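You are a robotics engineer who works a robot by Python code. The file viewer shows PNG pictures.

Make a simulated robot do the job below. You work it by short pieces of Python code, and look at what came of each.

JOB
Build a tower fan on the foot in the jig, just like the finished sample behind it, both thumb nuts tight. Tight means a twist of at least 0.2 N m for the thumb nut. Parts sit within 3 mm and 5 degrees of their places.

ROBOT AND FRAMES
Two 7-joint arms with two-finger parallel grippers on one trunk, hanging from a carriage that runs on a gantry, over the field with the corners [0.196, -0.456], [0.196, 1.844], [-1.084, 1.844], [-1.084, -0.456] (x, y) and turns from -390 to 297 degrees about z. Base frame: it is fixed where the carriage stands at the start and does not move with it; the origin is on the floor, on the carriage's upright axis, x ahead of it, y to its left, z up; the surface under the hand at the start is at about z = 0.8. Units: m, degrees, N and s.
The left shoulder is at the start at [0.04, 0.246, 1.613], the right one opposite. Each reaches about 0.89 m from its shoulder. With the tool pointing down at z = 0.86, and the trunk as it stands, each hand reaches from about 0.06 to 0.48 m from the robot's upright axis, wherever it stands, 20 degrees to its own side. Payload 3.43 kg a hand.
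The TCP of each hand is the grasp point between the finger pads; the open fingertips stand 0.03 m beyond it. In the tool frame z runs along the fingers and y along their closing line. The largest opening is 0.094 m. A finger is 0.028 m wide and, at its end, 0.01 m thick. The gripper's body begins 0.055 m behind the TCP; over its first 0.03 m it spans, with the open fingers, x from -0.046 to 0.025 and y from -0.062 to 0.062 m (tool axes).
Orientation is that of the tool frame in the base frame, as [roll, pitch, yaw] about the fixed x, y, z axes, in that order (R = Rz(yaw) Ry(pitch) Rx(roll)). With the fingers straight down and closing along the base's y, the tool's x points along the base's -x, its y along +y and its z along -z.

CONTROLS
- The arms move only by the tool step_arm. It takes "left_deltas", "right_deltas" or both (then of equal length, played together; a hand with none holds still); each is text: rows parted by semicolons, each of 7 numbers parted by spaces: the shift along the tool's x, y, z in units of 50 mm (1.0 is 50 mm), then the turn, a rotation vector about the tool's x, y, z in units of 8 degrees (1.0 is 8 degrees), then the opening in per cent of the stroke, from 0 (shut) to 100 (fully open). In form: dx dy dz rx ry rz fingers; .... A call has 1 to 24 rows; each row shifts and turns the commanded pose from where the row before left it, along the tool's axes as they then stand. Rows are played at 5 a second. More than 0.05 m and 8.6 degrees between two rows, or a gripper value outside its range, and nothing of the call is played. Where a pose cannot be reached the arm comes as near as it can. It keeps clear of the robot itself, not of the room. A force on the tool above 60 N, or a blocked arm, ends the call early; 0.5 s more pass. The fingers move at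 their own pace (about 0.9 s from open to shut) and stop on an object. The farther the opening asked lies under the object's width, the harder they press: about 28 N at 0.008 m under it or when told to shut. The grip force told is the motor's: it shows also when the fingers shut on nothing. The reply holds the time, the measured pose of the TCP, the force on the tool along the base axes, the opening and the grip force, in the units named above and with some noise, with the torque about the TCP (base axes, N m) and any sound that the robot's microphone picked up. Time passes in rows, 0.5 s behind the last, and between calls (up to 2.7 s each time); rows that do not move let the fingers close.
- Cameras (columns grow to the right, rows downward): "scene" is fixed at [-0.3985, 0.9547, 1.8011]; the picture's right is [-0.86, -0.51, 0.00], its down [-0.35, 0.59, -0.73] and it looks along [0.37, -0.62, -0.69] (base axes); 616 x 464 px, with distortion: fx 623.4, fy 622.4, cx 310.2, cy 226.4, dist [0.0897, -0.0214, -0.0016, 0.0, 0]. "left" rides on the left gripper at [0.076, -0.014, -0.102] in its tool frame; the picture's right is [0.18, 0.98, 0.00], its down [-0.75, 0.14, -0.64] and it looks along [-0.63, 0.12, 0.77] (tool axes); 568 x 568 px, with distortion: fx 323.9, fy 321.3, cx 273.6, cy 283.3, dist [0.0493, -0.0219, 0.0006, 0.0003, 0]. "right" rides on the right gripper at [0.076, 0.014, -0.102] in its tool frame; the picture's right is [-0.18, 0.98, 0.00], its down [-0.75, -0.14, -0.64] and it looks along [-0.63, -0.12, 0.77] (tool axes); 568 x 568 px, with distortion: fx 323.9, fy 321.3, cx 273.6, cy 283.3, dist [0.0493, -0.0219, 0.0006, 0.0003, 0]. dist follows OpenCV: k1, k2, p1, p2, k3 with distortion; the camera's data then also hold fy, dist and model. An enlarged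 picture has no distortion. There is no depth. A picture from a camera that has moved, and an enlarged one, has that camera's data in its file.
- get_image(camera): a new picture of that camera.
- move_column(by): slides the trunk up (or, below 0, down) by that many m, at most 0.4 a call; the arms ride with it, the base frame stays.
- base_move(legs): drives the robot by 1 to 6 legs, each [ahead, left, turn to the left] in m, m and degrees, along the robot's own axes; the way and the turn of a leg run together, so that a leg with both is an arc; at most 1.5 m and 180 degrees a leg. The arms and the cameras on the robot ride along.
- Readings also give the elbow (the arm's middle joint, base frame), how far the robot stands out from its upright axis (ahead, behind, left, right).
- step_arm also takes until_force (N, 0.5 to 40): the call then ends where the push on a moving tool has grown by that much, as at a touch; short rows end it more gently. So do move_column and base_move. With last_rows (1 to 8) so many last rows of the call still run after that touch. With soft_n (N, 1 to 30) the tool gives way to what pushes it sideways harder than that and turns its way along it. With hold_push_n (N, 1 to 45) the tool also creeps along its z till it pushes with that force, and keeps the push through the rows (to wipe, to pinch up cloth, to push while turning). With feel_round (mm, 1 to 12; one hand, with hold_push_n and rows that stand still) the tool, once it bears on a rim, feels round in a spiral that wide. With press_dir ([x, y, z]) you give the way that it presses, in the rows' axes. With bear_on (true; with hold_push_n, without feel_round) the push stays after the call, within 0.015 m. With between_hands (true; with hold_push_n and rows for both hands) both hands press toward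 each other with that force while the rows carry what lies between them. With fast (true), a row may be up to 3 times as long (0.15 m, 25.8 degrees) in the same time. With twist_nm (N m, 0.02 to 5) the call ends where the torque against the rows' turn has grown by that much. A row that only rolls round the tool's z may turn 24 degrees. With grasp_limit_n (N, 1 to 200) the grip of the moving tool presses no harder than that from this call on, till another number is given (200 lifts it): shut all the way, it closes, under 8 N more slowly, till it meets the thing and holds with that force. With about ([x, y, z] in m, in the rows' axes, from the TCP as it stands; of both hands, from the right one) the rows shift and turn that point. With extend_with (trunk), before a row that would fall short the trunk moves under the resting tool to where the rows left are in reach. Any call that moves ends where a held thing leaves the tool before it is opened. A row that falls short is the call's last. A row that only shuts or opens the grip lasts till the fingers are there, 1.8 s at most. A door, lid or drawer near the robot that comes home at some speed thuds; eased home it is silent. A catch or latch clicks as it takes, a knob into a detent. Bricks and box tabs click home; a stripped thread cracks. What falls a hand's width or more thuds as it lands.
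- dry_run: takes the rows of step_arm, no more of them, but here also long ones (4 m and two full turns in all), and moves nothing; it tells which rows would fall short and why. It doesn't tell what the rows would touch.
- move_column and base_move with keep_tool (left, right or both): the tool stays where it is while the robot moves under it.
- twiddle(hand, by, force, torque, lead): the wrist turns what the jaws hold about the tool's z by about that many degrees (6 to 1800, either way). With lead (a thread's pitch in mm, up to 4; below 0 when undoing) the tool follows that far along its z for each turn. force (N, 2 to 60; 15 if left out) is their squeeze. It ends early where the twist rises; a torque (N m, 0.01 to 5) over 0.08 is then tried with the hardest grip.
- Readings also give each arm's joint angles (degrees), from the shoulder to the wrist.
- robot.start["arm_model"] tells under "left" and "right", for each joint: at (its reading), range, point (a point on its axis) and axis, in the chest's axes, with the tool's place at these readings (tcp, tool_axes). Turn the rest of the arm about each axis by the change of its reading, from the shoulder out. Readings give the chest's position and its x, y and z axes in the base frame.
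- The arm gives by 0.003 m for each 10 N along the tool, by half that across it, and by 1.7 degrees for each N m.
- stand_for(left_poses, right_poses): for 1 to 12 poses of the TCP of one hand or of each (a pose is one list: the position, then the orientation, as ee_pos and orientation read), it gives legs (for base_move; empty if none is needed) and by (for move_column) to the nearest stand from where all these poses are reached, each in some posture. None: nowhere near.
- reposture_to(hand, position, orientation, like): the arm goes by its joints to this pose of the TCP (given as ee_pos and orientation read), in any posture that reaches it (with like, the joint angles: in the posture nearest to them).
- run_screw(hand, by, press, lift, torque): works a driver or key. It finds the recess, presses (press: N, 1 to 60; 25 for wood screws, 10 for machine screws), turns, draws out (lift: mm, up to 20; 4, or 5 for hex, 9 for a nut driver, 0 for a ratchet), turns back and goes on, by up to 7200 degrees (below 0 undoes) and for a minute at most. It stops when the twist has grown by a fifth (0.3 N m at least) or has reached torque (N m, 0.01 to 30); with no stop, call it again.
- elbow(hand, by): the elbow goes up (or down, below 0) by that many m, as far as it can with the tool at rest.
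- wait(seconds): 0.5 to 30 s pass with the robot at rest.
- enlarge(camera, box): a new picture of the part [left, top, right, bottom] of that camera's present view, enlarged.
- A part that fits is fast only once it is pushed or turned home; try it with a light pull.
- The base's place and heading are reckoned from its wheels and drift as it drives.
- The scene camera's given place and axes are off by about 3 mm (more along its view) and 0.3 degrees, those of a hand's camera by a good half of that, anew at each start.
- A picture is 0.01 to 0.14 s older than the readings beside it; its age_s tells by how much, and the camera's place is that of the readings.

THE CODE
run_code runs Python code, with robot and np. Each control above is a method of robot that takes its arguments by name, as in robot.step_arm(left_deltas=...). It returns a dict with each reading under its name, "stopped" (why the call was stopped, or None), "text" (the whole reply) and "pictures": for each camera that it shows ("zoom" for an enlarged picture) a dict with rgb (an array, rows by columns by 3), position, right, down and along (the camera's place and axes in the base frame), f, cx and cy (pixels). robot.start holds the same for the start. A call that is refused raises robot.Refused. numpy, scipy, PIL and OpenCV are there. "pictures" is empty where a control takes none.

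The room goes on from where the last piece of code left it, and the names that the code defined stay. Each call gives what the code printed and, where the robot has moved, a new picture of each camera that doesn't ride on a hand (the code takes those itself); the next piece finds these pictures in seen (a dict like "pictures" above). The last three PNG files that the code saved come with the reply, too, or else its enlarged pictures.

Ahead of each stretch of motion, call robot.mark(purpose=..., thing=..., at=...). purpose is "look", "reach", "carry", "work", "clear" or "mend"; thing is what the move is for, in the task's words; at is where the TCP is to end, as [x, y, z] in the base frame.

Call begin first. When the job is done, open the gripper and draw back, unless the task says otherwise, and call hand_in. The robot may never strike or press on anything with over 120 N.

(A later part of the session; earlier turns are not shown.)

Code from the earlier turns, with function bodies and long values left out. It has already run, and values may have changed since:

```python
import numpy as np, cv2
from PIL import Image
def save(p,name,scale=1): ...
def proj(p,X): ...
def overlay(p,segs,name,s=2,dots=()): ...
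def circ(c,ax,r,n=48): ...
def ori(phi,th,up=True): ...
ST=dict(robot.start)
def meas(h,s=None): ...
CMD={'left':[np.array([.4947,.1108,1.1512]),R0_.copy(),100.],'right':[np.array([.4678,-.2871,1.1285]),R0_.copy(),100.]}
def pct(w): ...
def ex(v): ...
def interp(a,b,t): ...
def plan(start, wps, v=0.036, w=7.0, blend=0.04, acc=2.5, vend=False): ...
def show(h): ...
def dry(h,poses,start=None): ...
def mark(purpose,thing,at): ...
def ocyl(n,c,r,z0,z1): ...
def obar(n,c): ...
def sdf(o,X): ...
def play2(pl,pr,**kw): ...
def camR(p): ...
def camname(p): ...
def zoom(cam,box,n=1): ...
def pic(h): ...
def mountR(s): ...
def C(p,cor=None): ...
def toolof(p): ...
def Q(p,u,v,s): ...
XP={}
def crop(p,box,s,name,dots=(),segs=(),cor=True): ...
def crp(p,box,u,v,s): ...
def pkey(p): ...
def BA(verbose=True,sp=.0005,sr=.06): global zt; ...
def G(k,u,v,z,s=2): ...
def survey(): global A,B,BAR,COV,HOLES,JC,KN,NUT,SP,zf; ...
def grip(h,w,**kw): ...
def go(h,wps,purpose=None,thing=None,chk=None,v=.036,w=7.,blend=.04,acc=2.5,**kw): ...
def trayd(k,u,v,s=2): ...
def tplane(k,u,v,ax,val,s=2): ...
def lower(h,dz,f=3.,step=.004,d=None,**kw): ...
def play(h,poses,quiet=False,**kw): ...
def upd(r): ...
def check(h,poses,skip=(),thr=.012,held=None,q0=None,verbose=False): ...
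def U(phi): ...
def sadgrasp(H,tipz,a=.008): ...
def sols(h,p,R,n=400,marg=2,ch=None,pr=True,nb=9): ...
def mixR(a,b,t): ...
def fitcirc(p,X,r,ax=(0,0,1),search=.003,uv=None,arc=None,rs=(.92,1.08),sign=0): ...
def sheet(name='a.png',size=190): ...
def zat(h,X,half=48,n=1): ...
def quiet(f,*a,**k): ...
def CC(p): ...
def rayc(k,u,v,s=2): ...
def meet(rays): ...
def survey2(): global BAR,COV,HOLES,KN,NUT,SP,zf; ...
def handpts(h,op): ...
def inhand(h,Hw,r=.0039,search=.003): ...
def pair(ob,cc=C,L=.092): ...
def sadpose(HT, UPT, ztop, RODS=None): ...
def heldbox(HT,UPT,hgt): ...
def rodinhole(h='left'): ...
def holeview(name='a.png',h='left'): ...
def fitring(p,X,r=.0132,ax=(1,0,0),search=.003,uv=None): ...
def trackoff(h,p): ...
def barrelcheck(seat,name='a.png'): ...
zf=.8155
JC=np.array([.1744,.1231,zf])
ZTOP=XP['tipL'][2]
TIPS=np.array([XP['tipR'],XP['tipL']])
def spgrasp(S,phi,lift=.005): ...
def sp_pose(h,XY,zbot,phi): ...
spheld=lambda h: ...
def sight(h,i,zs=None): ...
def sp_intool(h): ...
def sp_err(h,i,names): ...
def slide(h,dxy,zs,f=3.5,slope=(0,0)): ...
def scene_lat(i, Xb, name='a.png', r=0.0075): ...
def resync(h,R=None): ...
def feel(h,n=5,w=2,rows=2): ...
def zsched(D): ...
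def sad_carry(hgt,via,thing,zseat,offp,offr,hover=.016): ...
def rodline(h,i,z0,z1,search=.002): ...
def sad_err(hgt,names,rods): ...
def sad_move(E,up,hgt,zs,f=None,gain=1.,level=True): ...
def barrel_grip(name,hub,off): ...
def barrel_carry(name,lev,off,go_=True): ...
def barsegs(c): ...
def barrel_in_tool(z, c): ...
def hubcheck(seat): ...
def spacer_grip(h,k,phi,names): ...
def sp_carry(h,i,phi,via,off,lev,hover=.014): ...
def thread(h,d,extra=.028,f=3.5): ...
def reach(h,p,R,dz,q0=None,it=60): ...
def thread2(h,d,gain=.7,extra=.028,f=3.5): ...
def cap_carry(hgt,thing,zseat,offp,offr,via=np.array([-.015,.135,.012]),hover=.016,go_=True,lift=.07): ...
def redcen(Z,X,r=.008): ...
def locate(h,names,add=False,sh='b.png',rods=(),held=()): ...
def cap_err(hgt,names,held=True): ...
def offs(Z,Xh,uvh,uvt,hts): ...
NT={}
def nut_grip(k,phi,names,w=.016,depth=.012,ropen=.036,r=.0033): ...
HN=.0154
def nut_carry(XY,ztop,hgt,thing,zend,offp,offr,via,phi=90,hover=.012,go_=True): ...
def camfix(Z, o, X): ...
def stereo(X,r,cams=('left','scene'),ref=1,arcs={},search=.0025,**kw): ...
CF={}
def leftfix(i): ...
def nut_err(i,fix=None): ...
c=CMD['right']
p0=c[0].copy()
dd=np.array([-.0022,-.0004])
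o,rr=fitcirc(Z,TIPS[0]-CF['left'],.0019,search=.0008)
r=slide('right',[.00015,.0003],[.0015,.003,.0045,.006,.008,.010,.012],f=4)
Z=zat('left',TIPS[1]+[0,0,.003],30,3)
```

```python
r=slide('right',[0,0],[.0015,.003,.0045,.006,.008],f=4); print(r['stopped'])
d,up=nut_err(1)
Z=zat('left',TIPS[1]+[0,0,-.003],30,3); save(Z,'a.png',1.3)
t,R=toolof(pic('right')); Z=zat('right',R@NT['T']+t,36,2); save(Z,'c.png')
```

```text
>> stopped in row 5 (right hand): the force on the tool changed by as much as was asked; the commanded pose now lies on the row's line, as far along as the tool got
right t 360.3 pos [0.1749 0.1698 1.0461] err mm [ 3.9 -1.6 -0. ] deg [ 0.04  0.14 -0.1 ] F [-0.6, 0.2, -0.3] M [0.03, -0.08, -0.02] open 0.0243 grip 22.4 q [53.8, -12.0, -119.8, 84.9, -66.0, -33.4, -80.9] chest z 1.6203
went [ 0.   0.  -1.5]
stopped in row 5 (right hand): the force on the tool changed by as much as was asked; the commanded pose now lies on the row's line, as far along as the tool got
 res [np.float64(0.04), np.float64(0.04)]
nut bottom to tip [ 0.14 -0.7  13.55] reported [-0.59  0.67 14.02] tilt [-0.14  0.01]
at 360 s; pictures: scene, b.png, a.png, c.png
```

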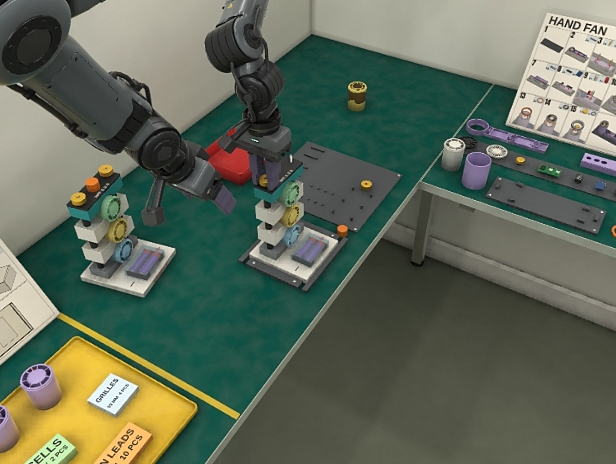

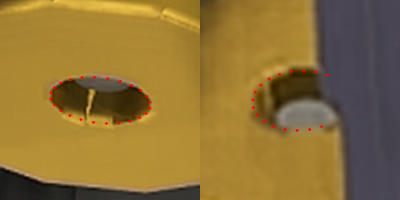

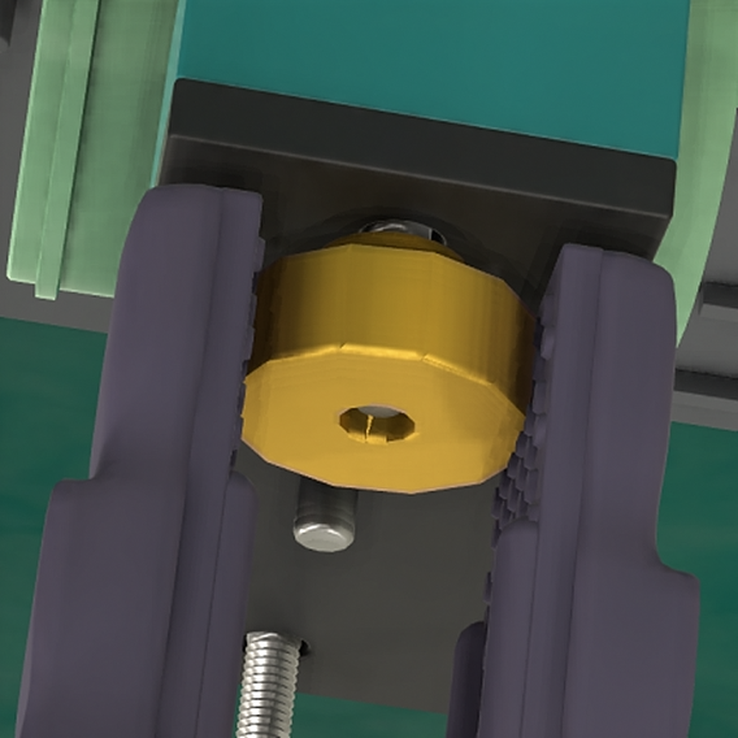

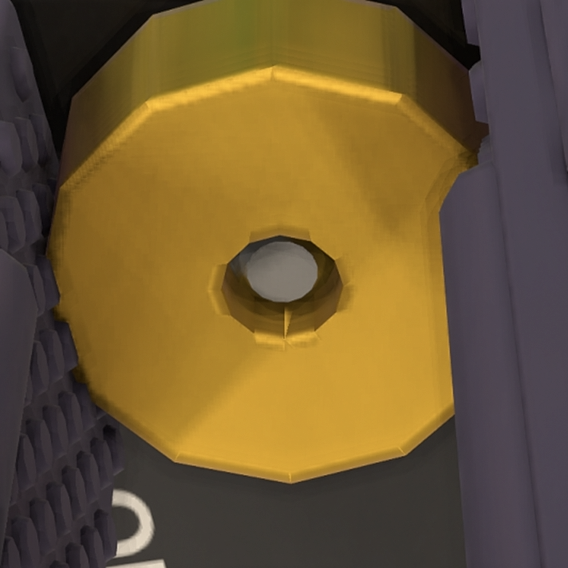

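```python
mark('work','thumb nut',meas('right')[0]-[0,0,.002])
r=robot.twiddle(hand='right',by=1080,force=15,torque=.3,lead=1); upd(r); print(r['stopped']); print(r['text']); show('right')
Z=zat('left',TIPS[1]+[0,0,-.003],30,3); save(Z,'a.png',1.3)
t,R=toolof(pic('right')); Z=zat('right',TIPS[1],36,2); save(Z,'c.png')
```

```text
>> fingers rolled: 1080.0 | strokes: 7
None
time_s: 419.1
left_ee_pos: [0.1623, 0.3587, 1.133]
left_orientation: [179.8, 29.8, 90.2]
left_ft_force: [0.1, 0.3, -0.6]
left_mean force: [0.05, 0.12, -0.03]
left_moment: [-0.03, 0.02, 0.0]
left_opening: 0.069
left_grasp_force: 0.1
left_joint angles: [57.1, 85.7, -123.2, 127.0, -19.4, -7.5, 17.3]
left_elbow: [0.0709, 0.6603, 1.5802]
right_ee_pos: [0.1733, 0.1703, 1.041]
right_orientation: [-179.4, -0.9, -91.2]
right_ft_force: [-0.4, 0.7, -1.0]
right_mean force: [-0.1, 0.32, -0.13]
right_moment: [0.0, 0.01, -0.02]
right_opening: 0.0386
right_grasp_force: 0.1
right_joint angles: [2.9, 1.6, -63.2, 87.4, -48.0, -86.8, 22.2]
right_elbow: [0.0697, -0.1479, 1.2835]
trunk travel left (down, up): [-0.773, 0.008]
robot x, y, heading: [-0.0004, 0.0766, -0.3]
stands out: [0.273, 0.094, 0.654, 0.316]
chest position: [0.0002, 0.079, 1.6203]
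chest axes: [[1.0, 0.0001, 0.0], [-0.0001, 1.0, 0.0], [0.0, 0.0, 1.0]]
fingers rolled: 1080.0
strokes: 7
right t 419.1 pos [0.1733 0.1703 1.041 ] err mm [ 2.3 -1.1 -5.1] deg [ -1.3    1.79 178.49] F [-0.4, 0.7, -1.0] M [0.0, 0.01, -0.02] open 0.0386 grip 0.1 q [2.9, 1.6, -63.2, 87.4, -48.0, -86.8, 22.2] chest z 1.6203
at 419 s; pictures: scene, a.png, c.png
```

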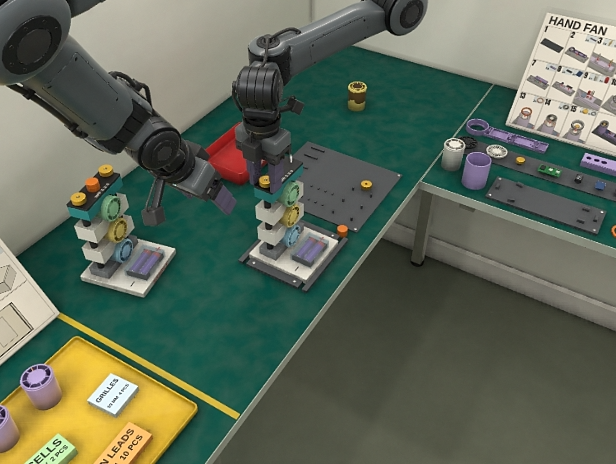

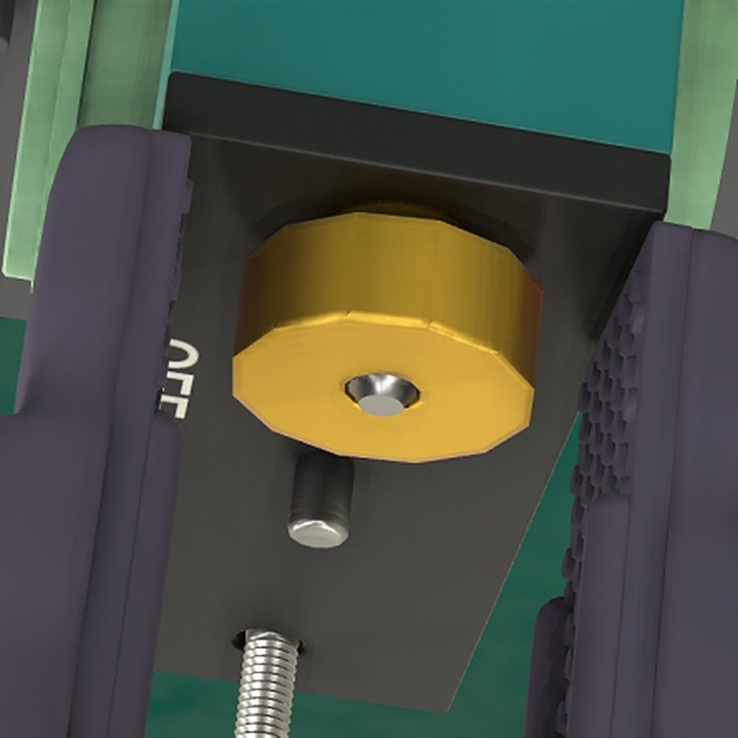

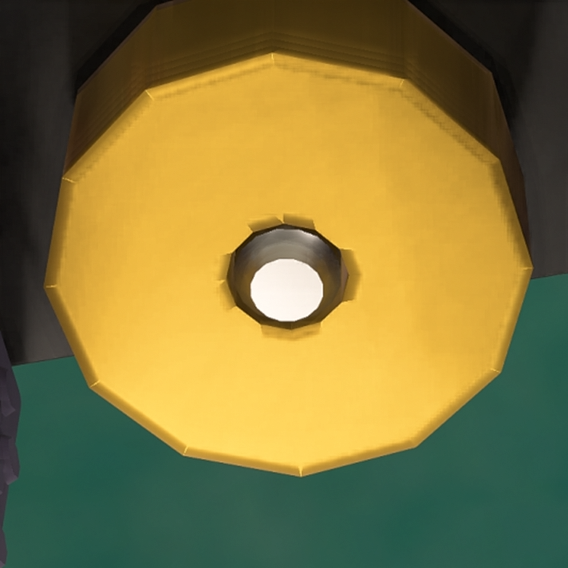

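```python
p=pic('right'); save(p,'c.png')
t,R=locate('right',['tipL','tipR'],sh=None); print('tips over plate',(t[2]-.03-zf-.196)*1000,'tcp - rod',(t-TIPS[1])*1000, 'tool z',R[:,2])
Z=zat('left',TIPS[1]+[0,0,-.005],30,3); q=dict(C(Z)); q['position']=q['position']+CF['left']
overlay(q,[circ(TIPS[1],[0,0,1],.002),circ(TIPS[1]-[0,0,.001],[0,0,1],.0133),circ(TIPS[1]-[0,0,.011],[0,0,1],.0133),(circ(np.r_[TIPS[1][:2],zf+.196],[0,0,1],.007),(0,255,0)),(np.array([JC+[x,y,.196] for x,y in((-.022,0),(-.022,.058),(.022,.058),(.022,0))]),(0,255,0))],'a.png',1.5)
Z=zat('scene',TIPS[1],51,4); u,v=np.round(proj(C(Z),TIPS[1])[0]).astype(int); crop(Z,[u-90,v-70,u+90,v+90],5,'b.png')
```

```text
located [-0.06 -0.23 -0.14] [-0.01  0.    0.  ] {'tipL': 0.0} []
tips over plate 0.13466107939380523 tcp - rod [-0.2954  0.5727 15.0182] tool z [ 0.0098 -0.0185 -0.9998]
at 419 s; pictures: c.png, a.png, b.png
```

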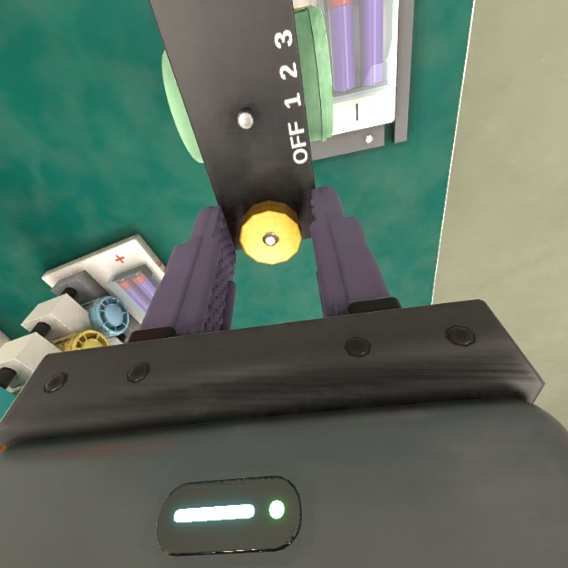

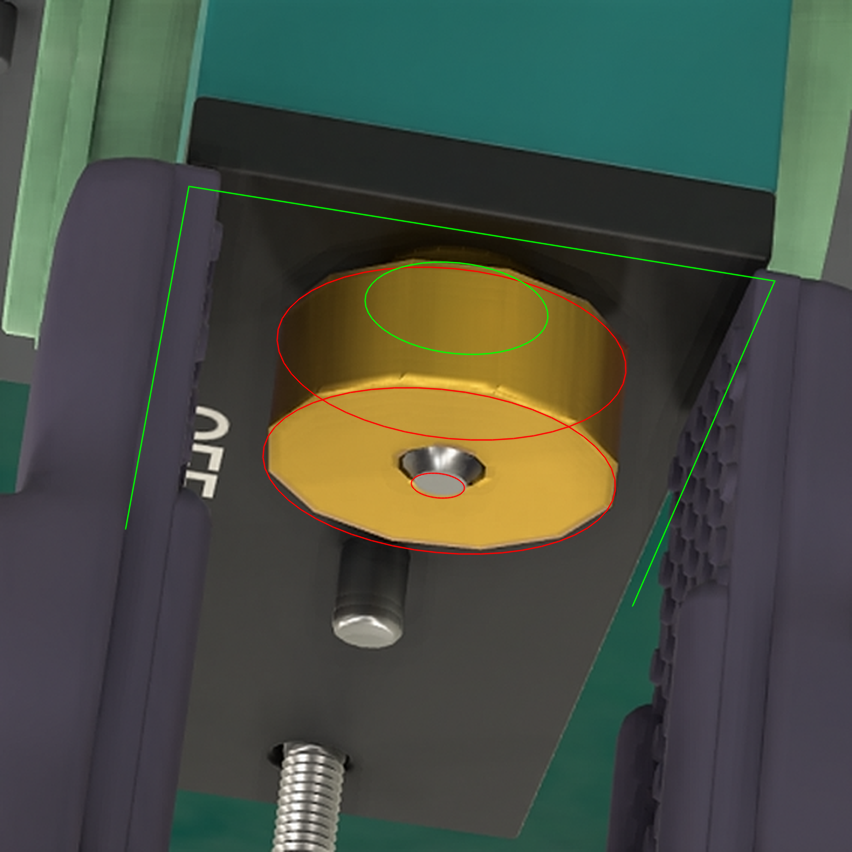

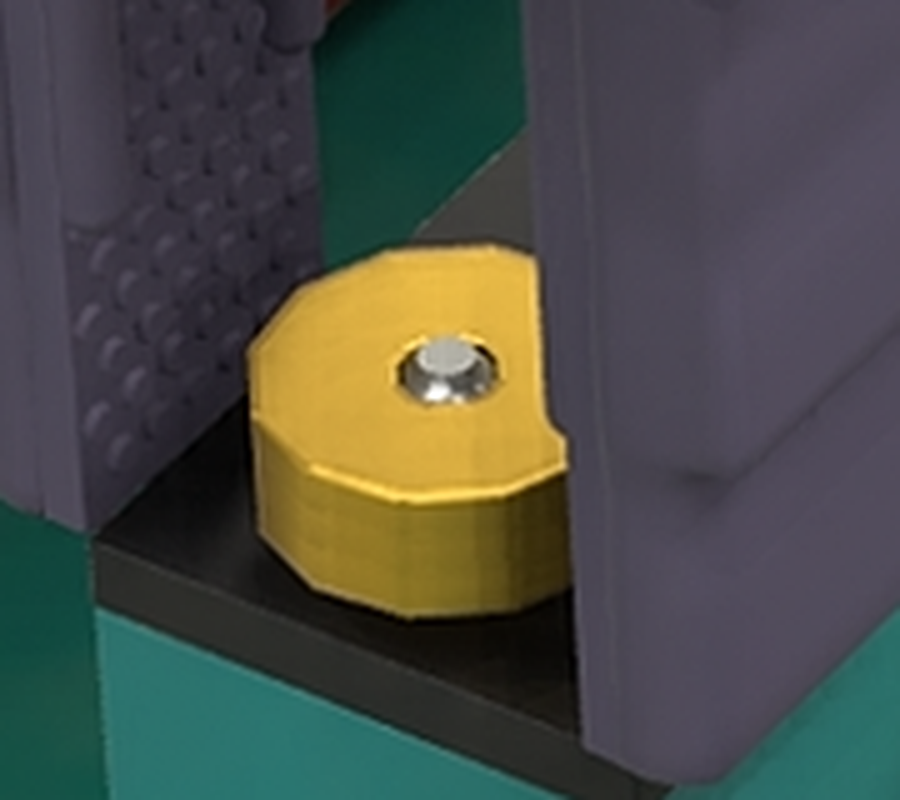

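```python
def sync(h):
    p,R=meas(h); CMD[h]=[p.copy(),R.copy(),pct(ST[h+'_opening'])]
sync('right'); c=CMD['right']; play('right',[(c[0]+[0,0,.002],c[1],c[2])])
r=robot.twiddle(hand='right',by=720,force=15,torque=.3,lead=1); upd(r); print(r['stopped']); sync('right'); show('right')
Z=zat('left',TIPS[1]+[0,0,-.005],30,3); save(Z,'a.png',1.3)
```

```text
right t 419.9 pos [0.1756 0.1702 1.0438] err mm [ 2.3 -0.1  0.8] deg [0. 0. 0.] F [-0.2, -0.8, 1.1] M [-0.02, -0.01, 0.0] open 0.0386 grip 0.0 q [2.6, 1.4, -62.6, 87.7, -48.3, -87.3, 22.0] chest z 1.6203
>> fingers rolled: 482.0 | strokes: 6 | stopped: the twist at the wrist rose to the torque asked for
the twist at the wrist rose to the torque asked for
right t 465.9 pos [0.175  0.1699 1.0425] err mm [0. 0. 0.] deg [0. 0. 0.] F [0.2, -0.1, 0.1] M [-0.02, 0.04, 0.01] open 0.0385 grip 0.0 q [-1.2, 3.1, -73.1, 90.7, 23.2, -87.9, 89.8] chest z 1.6205
at 466 s; pictures: scene, a.png
```

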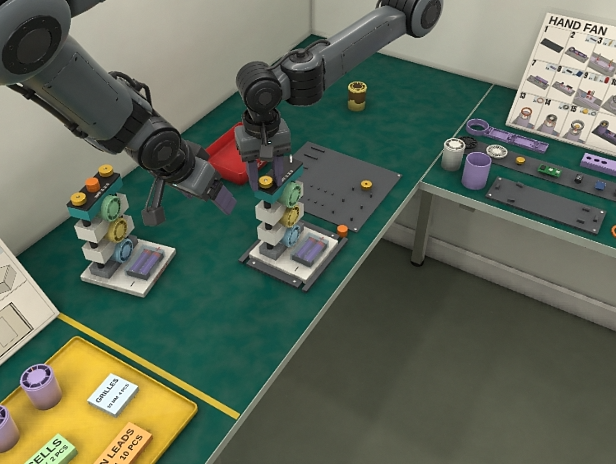

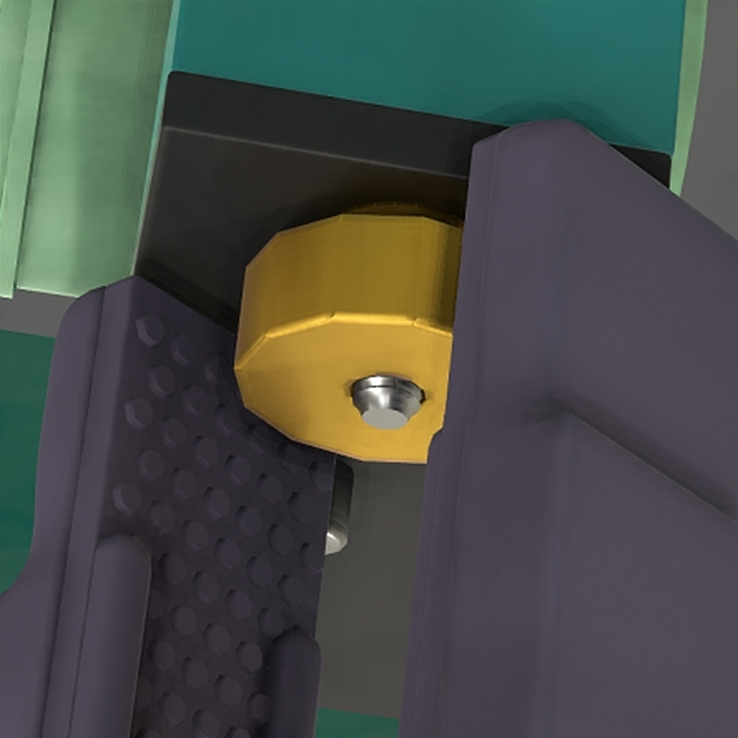

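```python
Z=zoom('scene',[205,160,385,296],3); save(Z,'a.png',1.7)
Z=zat('scene',TIPS[1],51,4); u,v=np.round(proj(C(Z),TIPS[1])[0]).astype(int); crop(Z,[u-90,v-70,u+90,v+90],5,'b.png',segs=[circ(TIPS[1],[0,0,1],.002)])
Z=zat('left',JC+[0,.05,.06],90,3); im=Z['rgb'][::-1,::-1]; Image.fromarray(im).resize((900,900)).save('c.png')
```

```text
at 466 s; pictures: a.png, b.png, c.png
```

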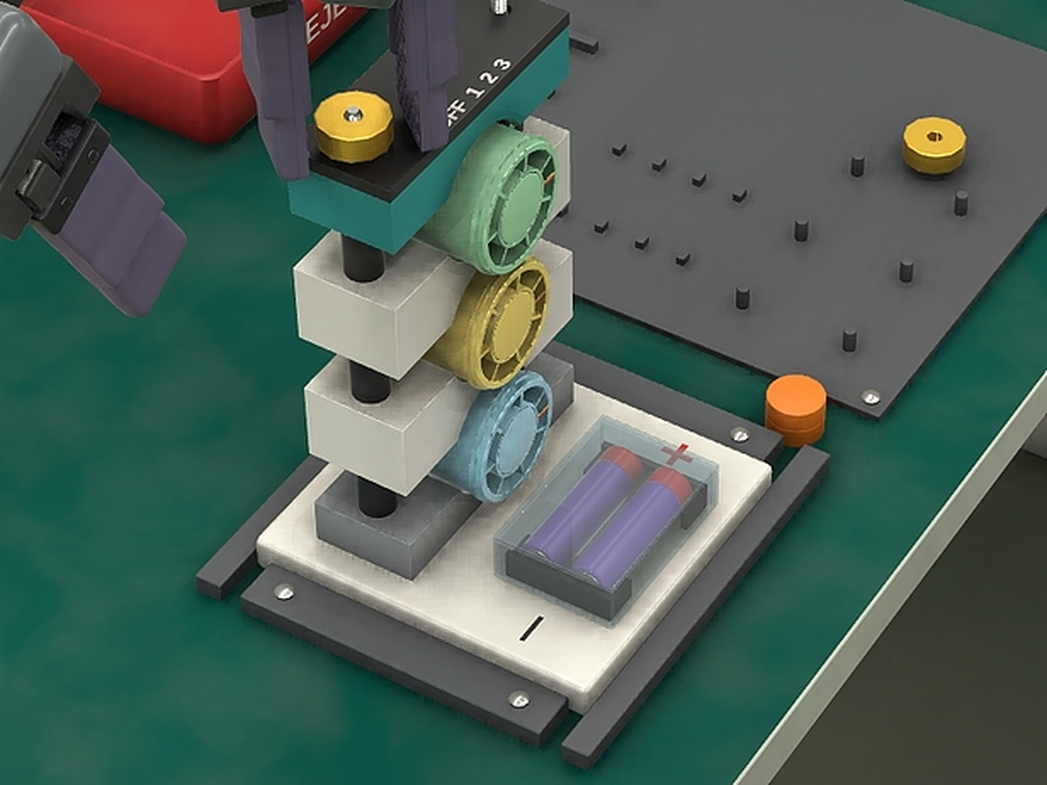

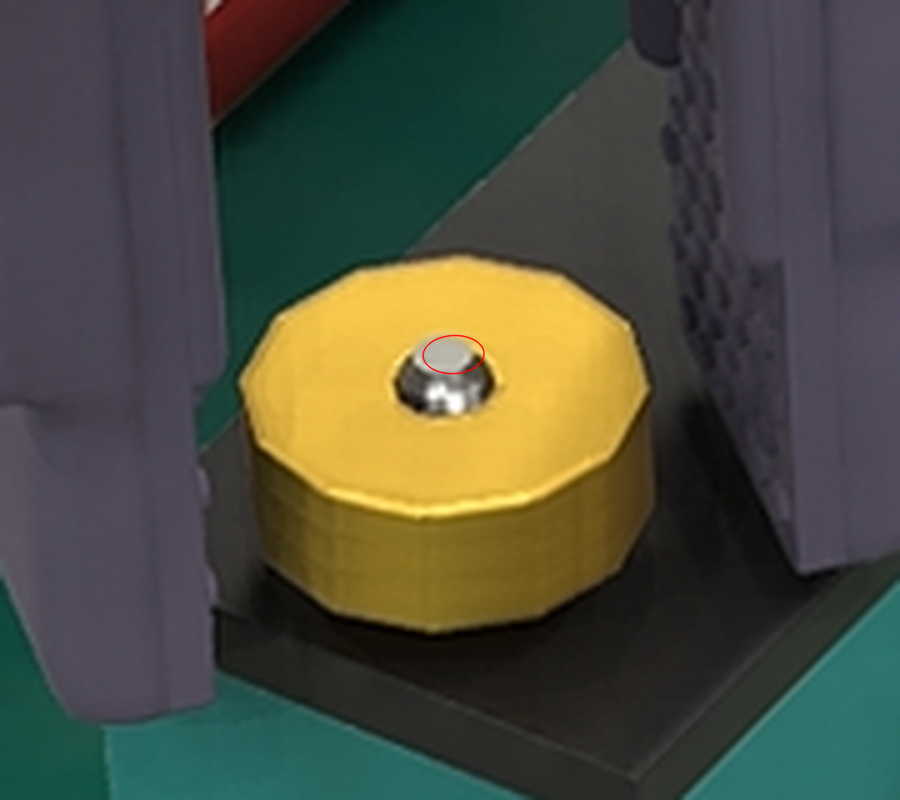

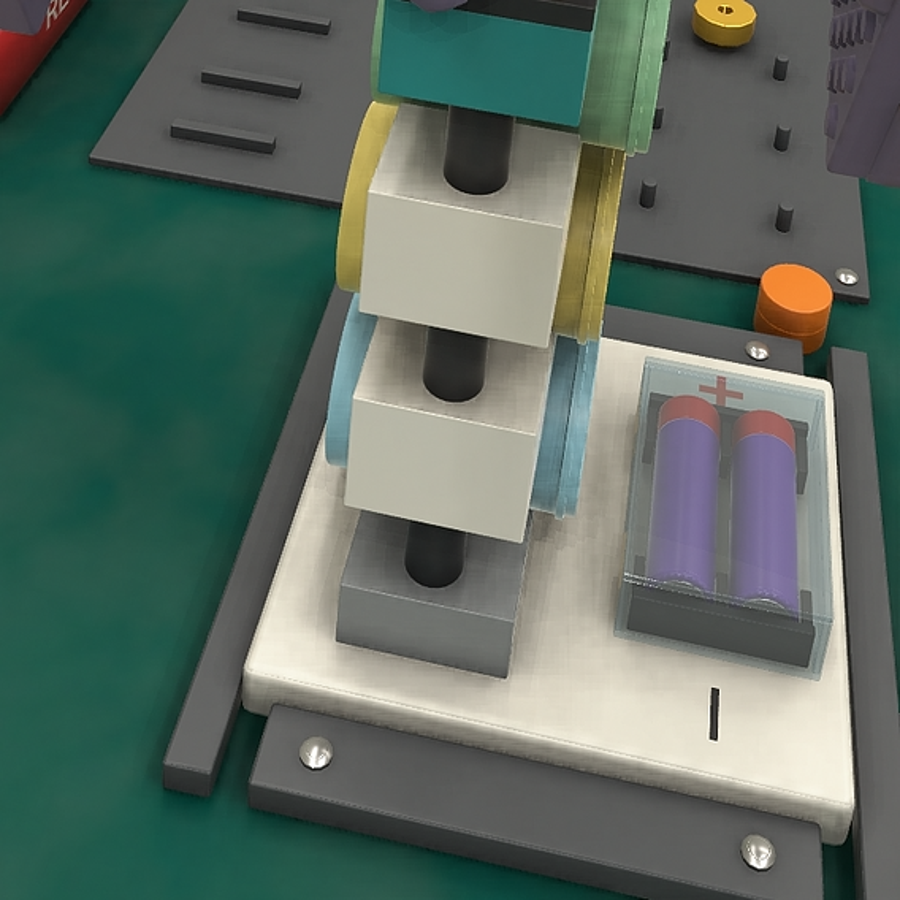

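```python
def layers():
    S=[]
    for z0,z1 in((0,.02),(.046,.08),(.106,.14),(.166,.19),(.19,.196)):
        S.append(np.array([JC+[x,y,z] for x,y,z in((-.022,-.058,z0),(-.022,-.058,z1),(-.022,.058,z1),(.022,.058,z1),(.022,.058,z0),(-.022,.058,z0),(-.022,-.058,z0))]))
        S.append(np.array([JC+[-.022,.058,z0],JC+[-.022,.058,z1]]))
    return S
Z=zat('scene',JC+[0,0,.17],51,4); overlay(C(Z),layers(),'a.png',1.8)
Z=zat('scene',JC+[0,.02,.06],51,4); overlay(C(Z),layers(),'b.png',1.8)
```

```text
at 466 s; pictures: a.png, b.png
```

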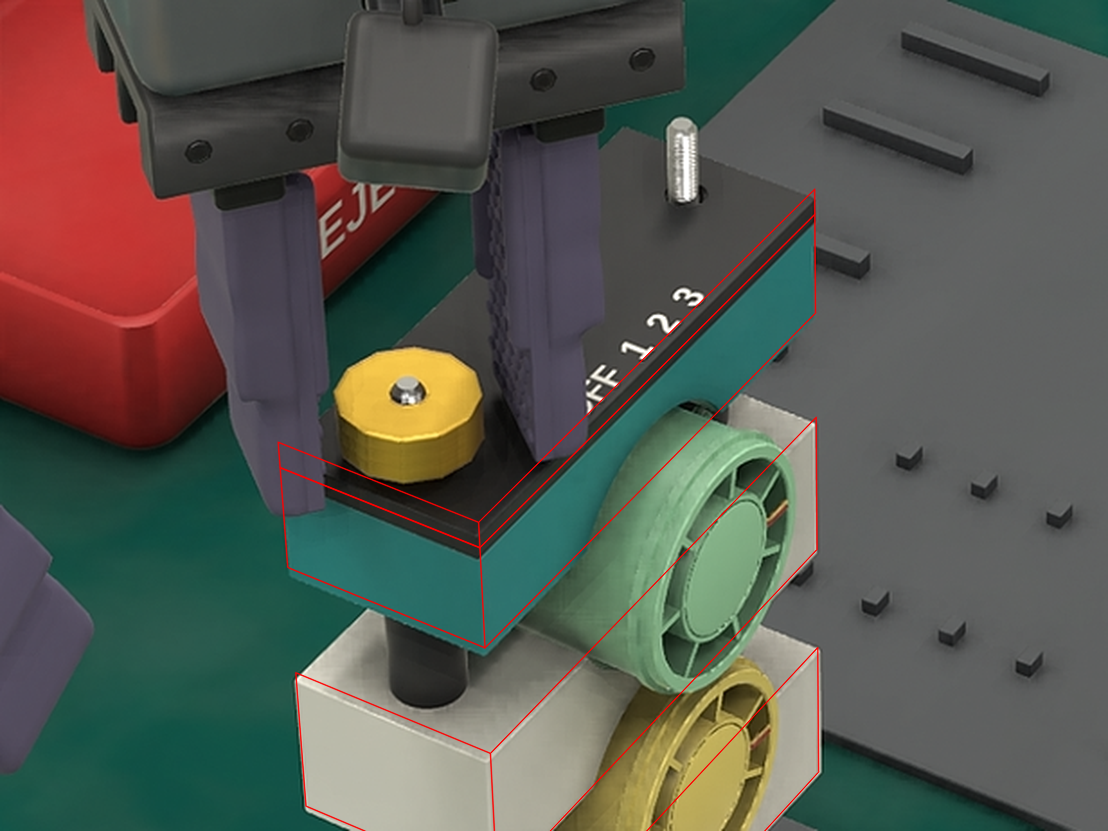

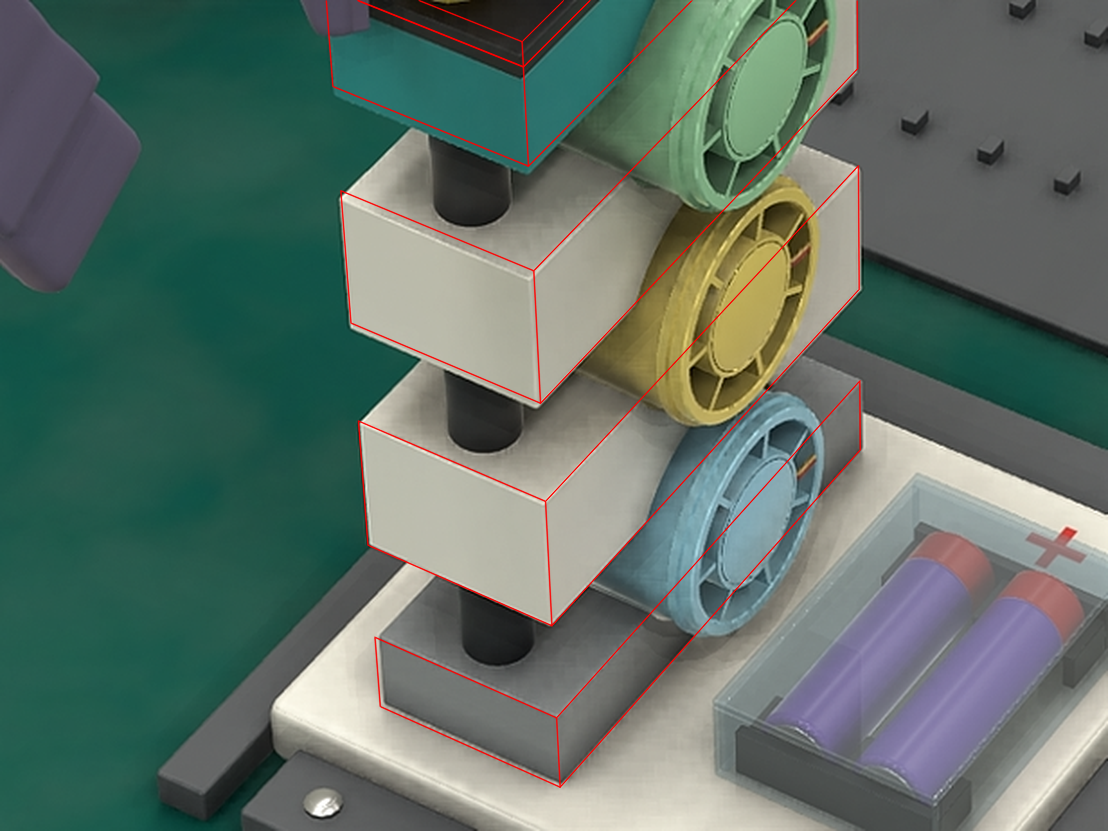

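```python
Z=zoom('scene',[45,152,147,229],5); im=Image.fromarray(Z['rgb']).crop((160,235,240,305)).resize((800,700),Image.LANCZOS); im.save('a.png')
c=CMD['right']; print(c[1].round(3), np.degrees(np.arctan2(c[1][1,0],c[1][0,0])))
ocyl('nutL',TIPS[1],.0135,zf+.196,zf+.209)
gN1=XP['nut1']+[0,0,-.012+.03]
for ph in(-90,-180,0,90):
    pr=plan(c,[(c[0]+[0,0,.045],None,None,.025),([.14,-.04,1.075],interp(c,(c[0],ori(ph,0),0),.55)[1],pct(.042),.07),(gN1+[0,.005,.11],ori(ph,0),None,.04),(gN1+[0,0,.045],ori(ph,0),None)],w=7.5)
    print(ph); check('right',pr,thr=.015); print(dry('right',pr))
```

```text
[[-0.768  0.64   0.006]
 [ 0.64   0.768 -0.014]
 [-0.014 -0.007 -1.   ]] 140.2
-90
check right 23 rows; ik err 0.0 margin 20 j 6 dq 7 q end [-12.  40. -61.  86. -10. -45. -15.] ; near: tip-nutL 5@0, tip-T4 8@0, tip-post 13@0, tip-T3 14@0
every row is in reach
-180
check right 16 rows; ik err 0.0 margin 20 j 6 dq 10 q end [-31.  25. -29.  87.  -5. -48.  41.] ; near: tip-nutL 5@0, tip-T4 8@0, tip-post 13@0, tip-T3 14@0
every row is in reach
0
check right 24 rows; ik err 0.0 margin 4 j 2 dq 11 q end [-36. -18.  15.  87.   7. -47. 152.] ; near: tip-nutL 5@0, tip-T4 8@0, tip-post 13@0, tip-T3 14@0
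every row is in reach
90
check right 16 rows; ik err 0.0 margin 20 j 6 dq 13 q end [-38.   1.  -3.  87.   2. -48.  92.] ; near: tip-nutL 5@0, tip-T4 8@0, tip-post 13@0, tip-T3 14@0
every row is in reach
at 466 s; pictures: scene, a.png
```

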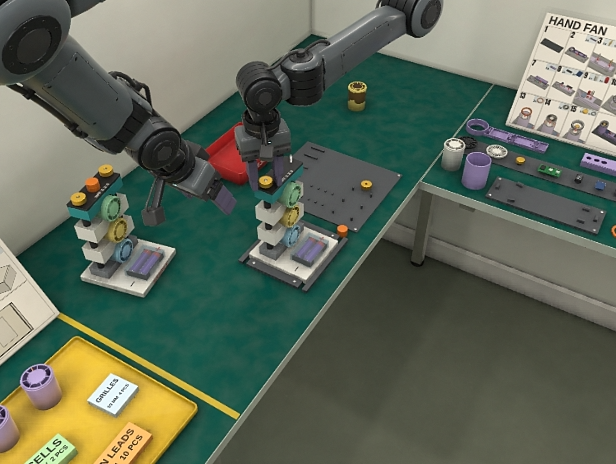

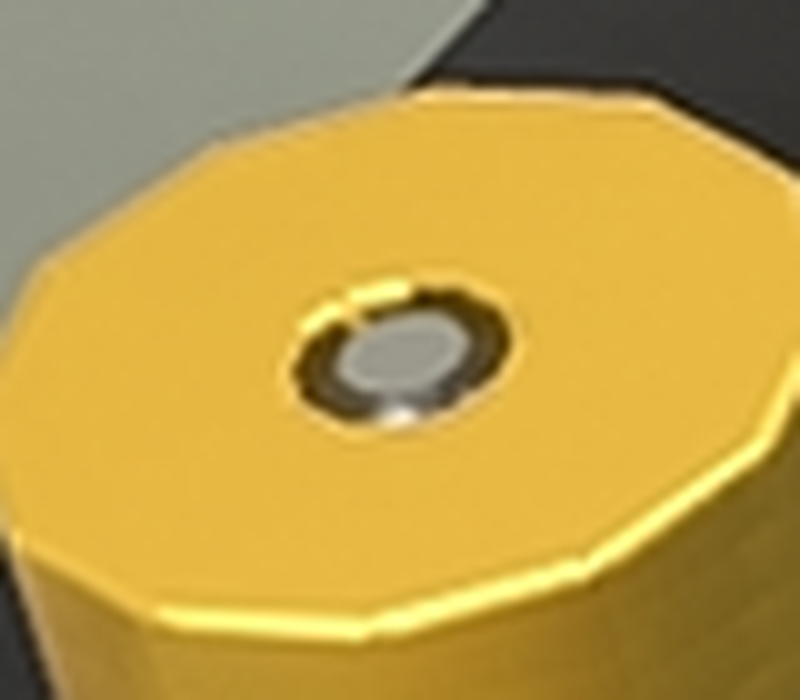

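```python
ph=-90
pr=plan(c,[(c[0]+[0,0,.045],None,None,.025),([.14,-.04,1.075],interp(c,(c[0],ori(ph,0),0),.5)[1],pct(.042),.07),(gN1+[0,.005,.11],ori(ph,0),None,.04),(gN1+[0,0,.045],ori(ph,0),None)],w=8)
mark('reach','thumb nut',gN1); play('right',pr)
p=pic('right'); overlay(C(p),[circ(XP['nut1'],[0,0,1],.0133),circ(XP['knob'],[0,0,1],.0119)],'a.png',1.3)
Z=zat('scene',JC+[0,0,.19],51,4); overlay(C(Z),layers()[6:]+[circ(X,[0,0,1],.002) for X in TIPS],'b.png',1.8)
```

```text
right t 470.8 pos [ 0.1034 -0.1573  0.8835] err mm [-0.5 -3.1  1.5] deg [0.1 0.1 0.2] F [-0.1, 0.5, 0.6] M [0.01, -0.03, 0.02] open 0.0412 grip 0.1 q [-12.8, 40.0, -59.6, 86.7, -10.5, -45.1, -15.7] chest z 1.6205
at 471 s; pictures: scene, a.png, b.png
```

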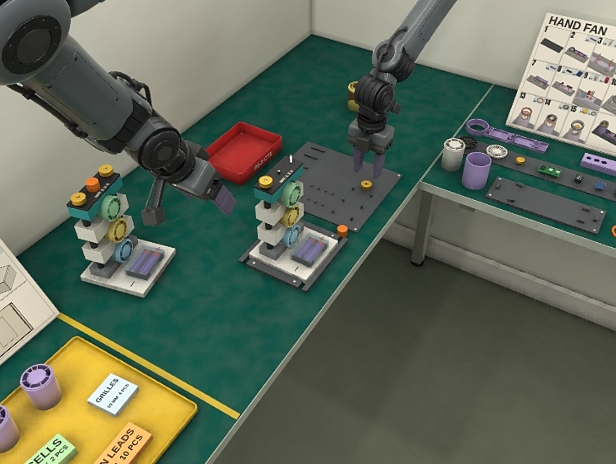

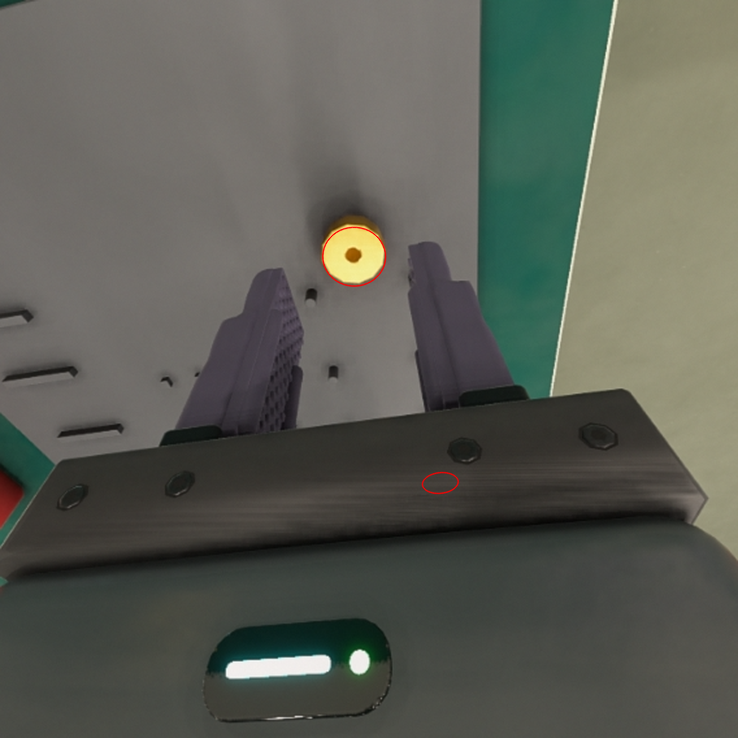

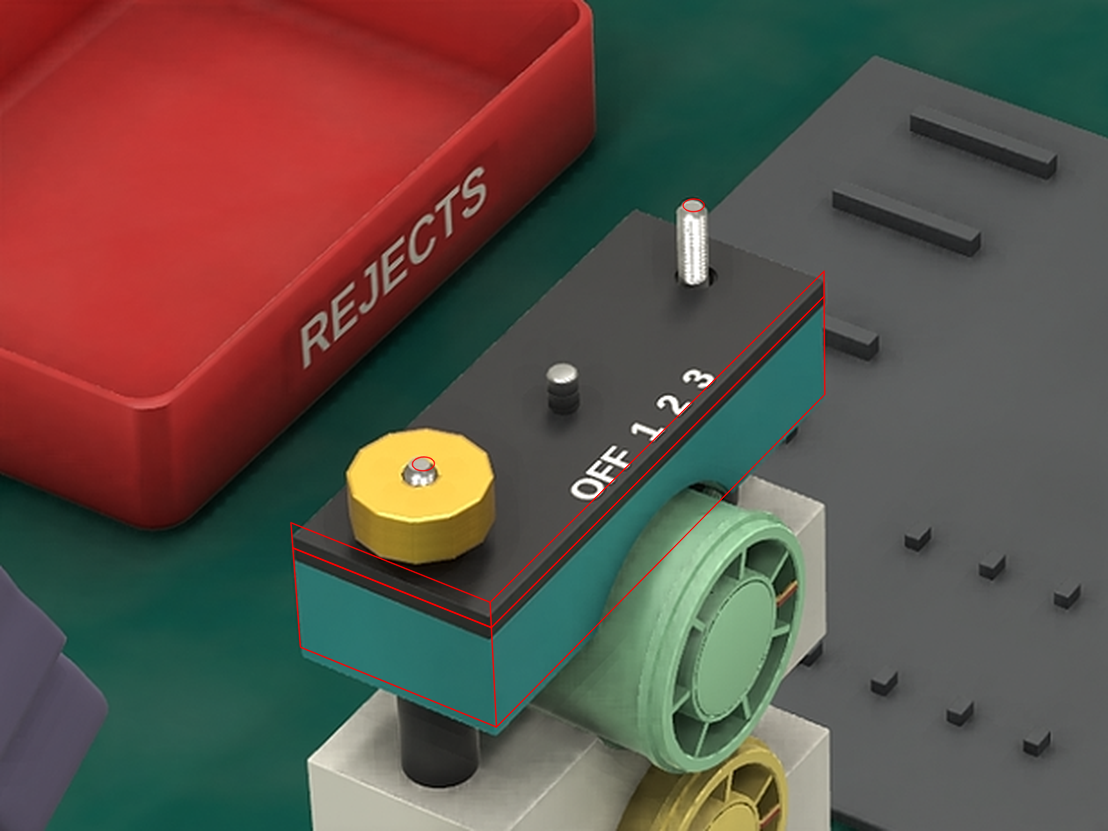

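```python
pc=nut_grip('nut1',-90,['nut1'],depth=.0105); save(pc,'a.png')
```

```text
located [-0.    0.79  0.33] [ 0.03 -0.    0.  ] {'nut1': 0.1} []
located [-0.01  0.24  0.14] [ 0.01 -0.    0.  ] {'nut1': 0.0} []
to go [-0.6297 -1.8553 -3.9095]
right t 473.5 pos [ 0.1049 -0.1546  0.8379] err mm [ 1.4 -1.5  0.2] deg [-0.35  0.13  0.31] F [0.2, -0.5, 0.3] M [0.01, -0.01, 0.0] open 0.0246 grip 22.5 q [-10.0, 33.7, -61.7, 74.0, -7.7, -39.6, -18.7] chest z 1.6205
in hand [ 0.0998 -0.1069 18.7567] bore 6.648395884884536 moved [ 1.3057 -0.4774  0.    ] up [ 0.0058  0.0001 -1.    ] at y=0: [ 0.5995 -0.     17.9221]
at 474 s; pictures: scene, b.png, a.png
```

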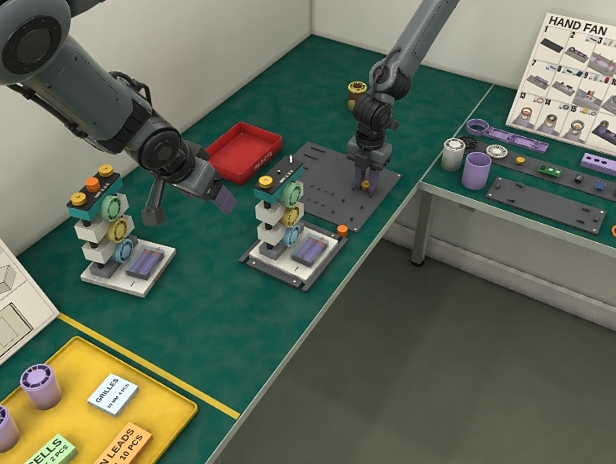

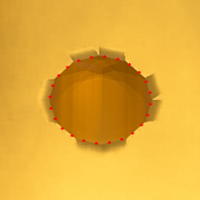

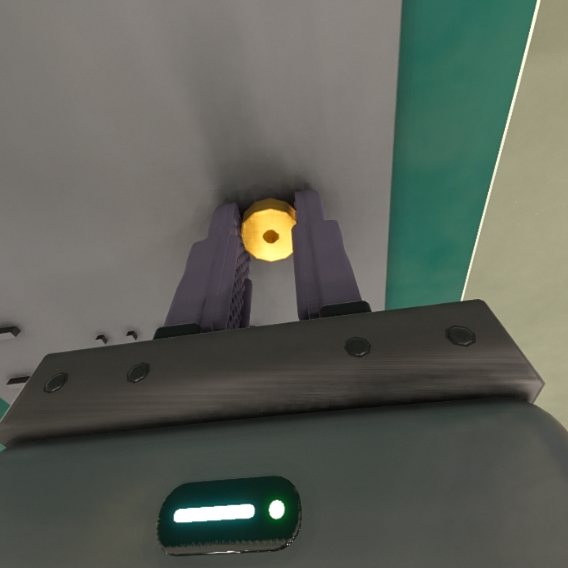

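```python
NT['T']=np.array([.0002,0,.0186]); HN=.015
nut_carry(TIPS[0],ZTOP,HN,'thumb nut',ZTOP+.0186,np.array([.001,-.0015,.001]),np.array([0,.1,.2]),np.array([-.015,-.09,.018]),phi=-90)
def leftfix(i):
    Z=zat('left',TIPS[i],24,4); o,rr=fitcirc(Z,TIPS[i]-CF['left'],.002,search=.0009); CF['left']=camfix(Z,o,TIPS[i]); print('left fix',CF['left']*1000)
d,up=nut_err(0,0)
Z=zat('left',TIPS[0]+[0,0,.008],30,3); save(Z,'a.png',1.3)
```

```text
check right 18 rows; ik err 0.0 margin 19 j 6 dq 8 q end [-11.  13. -51. 108. -36. -91.  -2.] ; near: tip-peg5 7@0, tip-peg4 8@0, held-table 11@0, held-mat 11@0, held-peg5 11@0, held-rodR 12@17, held-peg4 12@0, tip-table 15@0, tip-mat 15@0, tip-rodR 16@17
every row is in reach
right t 477.6 pos [0.1727 0.0783 1.0717] err mm [-0.3 -0.8  0.5] deg [-0.07  0.09  0.4 ] F [-0.4, 0.3, 0.7] M [0.01, -0.03, 0.01] open 0.0246 grip 22.8 q [-11.3, 13.1, -50.7, 108.2, -35.4, -91.4, -2.9] chest z 1.6205
left fix [-1.0951 -0.2488  0.4238]
 res [np.float64(0.07), np.float64(0.07)]
nut bottom to tip [  1.83  -1.76 -12.02] reported [  1.47  -0.74 -12.34] tilt [-0.04 -0.  ]
at 478 s; pictures: scene, b.png, a.png
```

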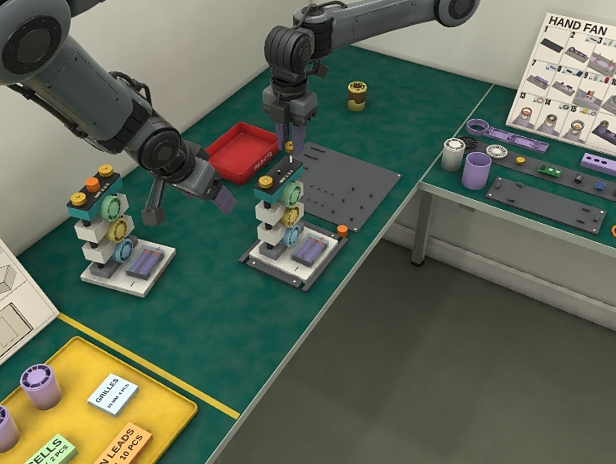

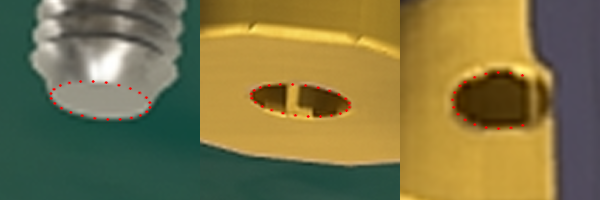

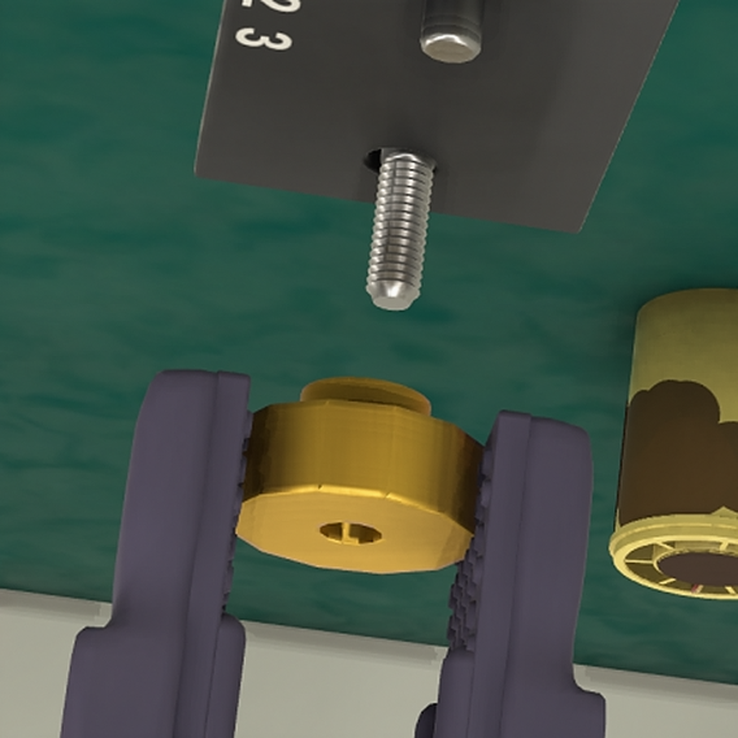

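```python
c=CMD['right']; p0=c[0].copy(); dd=np.array([.0014,-.001])
play('right',[(p0+np.r_[dd*min(1,z/.005),-z],c[1],c[2]) for z in(.002,.005,.0075,.0085)])
d,up=nut_err(0,0)
```

```text
right t 478.7 pos [0.1754 0.0785 1.0637] err mm [1.  0.4 1. ] deg [-0.07  0.09  0.4 ] F [-1.0, 0.2, -0.1] M [0.02, -0.01, 0.01] open 0.0246 grip 22.9 q [-10.2, 13.6, -51.3, 106.6, -35.2, -89.8, -2.4] chest z 1.6205
left fix [-0.7578 -0.4578  1.014 ]
 res [np.float64(0.23), np.float64(0.23)]
nut bottom to tip [-0.6  -0.91 -3.57] reported [ 0.36 -0.05 -3.37] tilt [0.01 0.04]
at 479 s; pictures: scene, b.png
```

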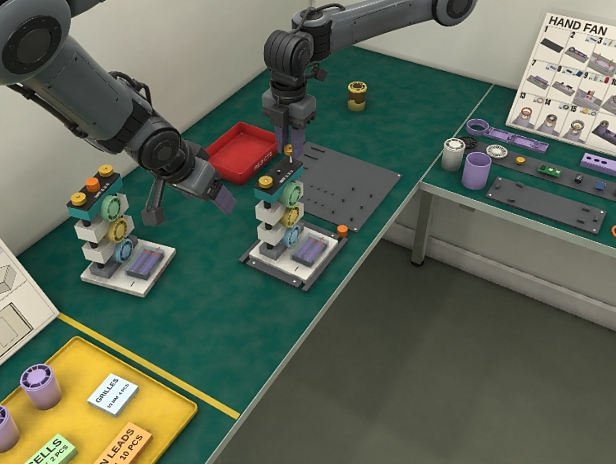

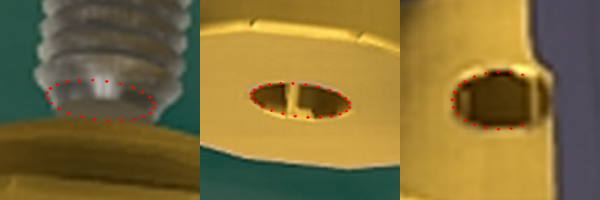

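```python
CF['left']=np.array([-1.07,-.24,.38])/1000
d,up=nut_err(0)
Z=zat('left',TIPS[0],24,4); overlay(C(Z),[circ(TIPS[0]-CF['left'],[0,0,1],.002),circ(TIPS[0]-CF['left']+[0,0,.0035],[0,0,1],.007)],'a.png',1.3)
```

```text
res [np.float64(0.12), np.float64(0.12)]
nut bottom to tip [-0.54 -0.71 -3.07] reported [ 0.36 -0.05 -3.37] tilt [0.01 0.04]
at 479 s; pictures: b.png, a.png
```

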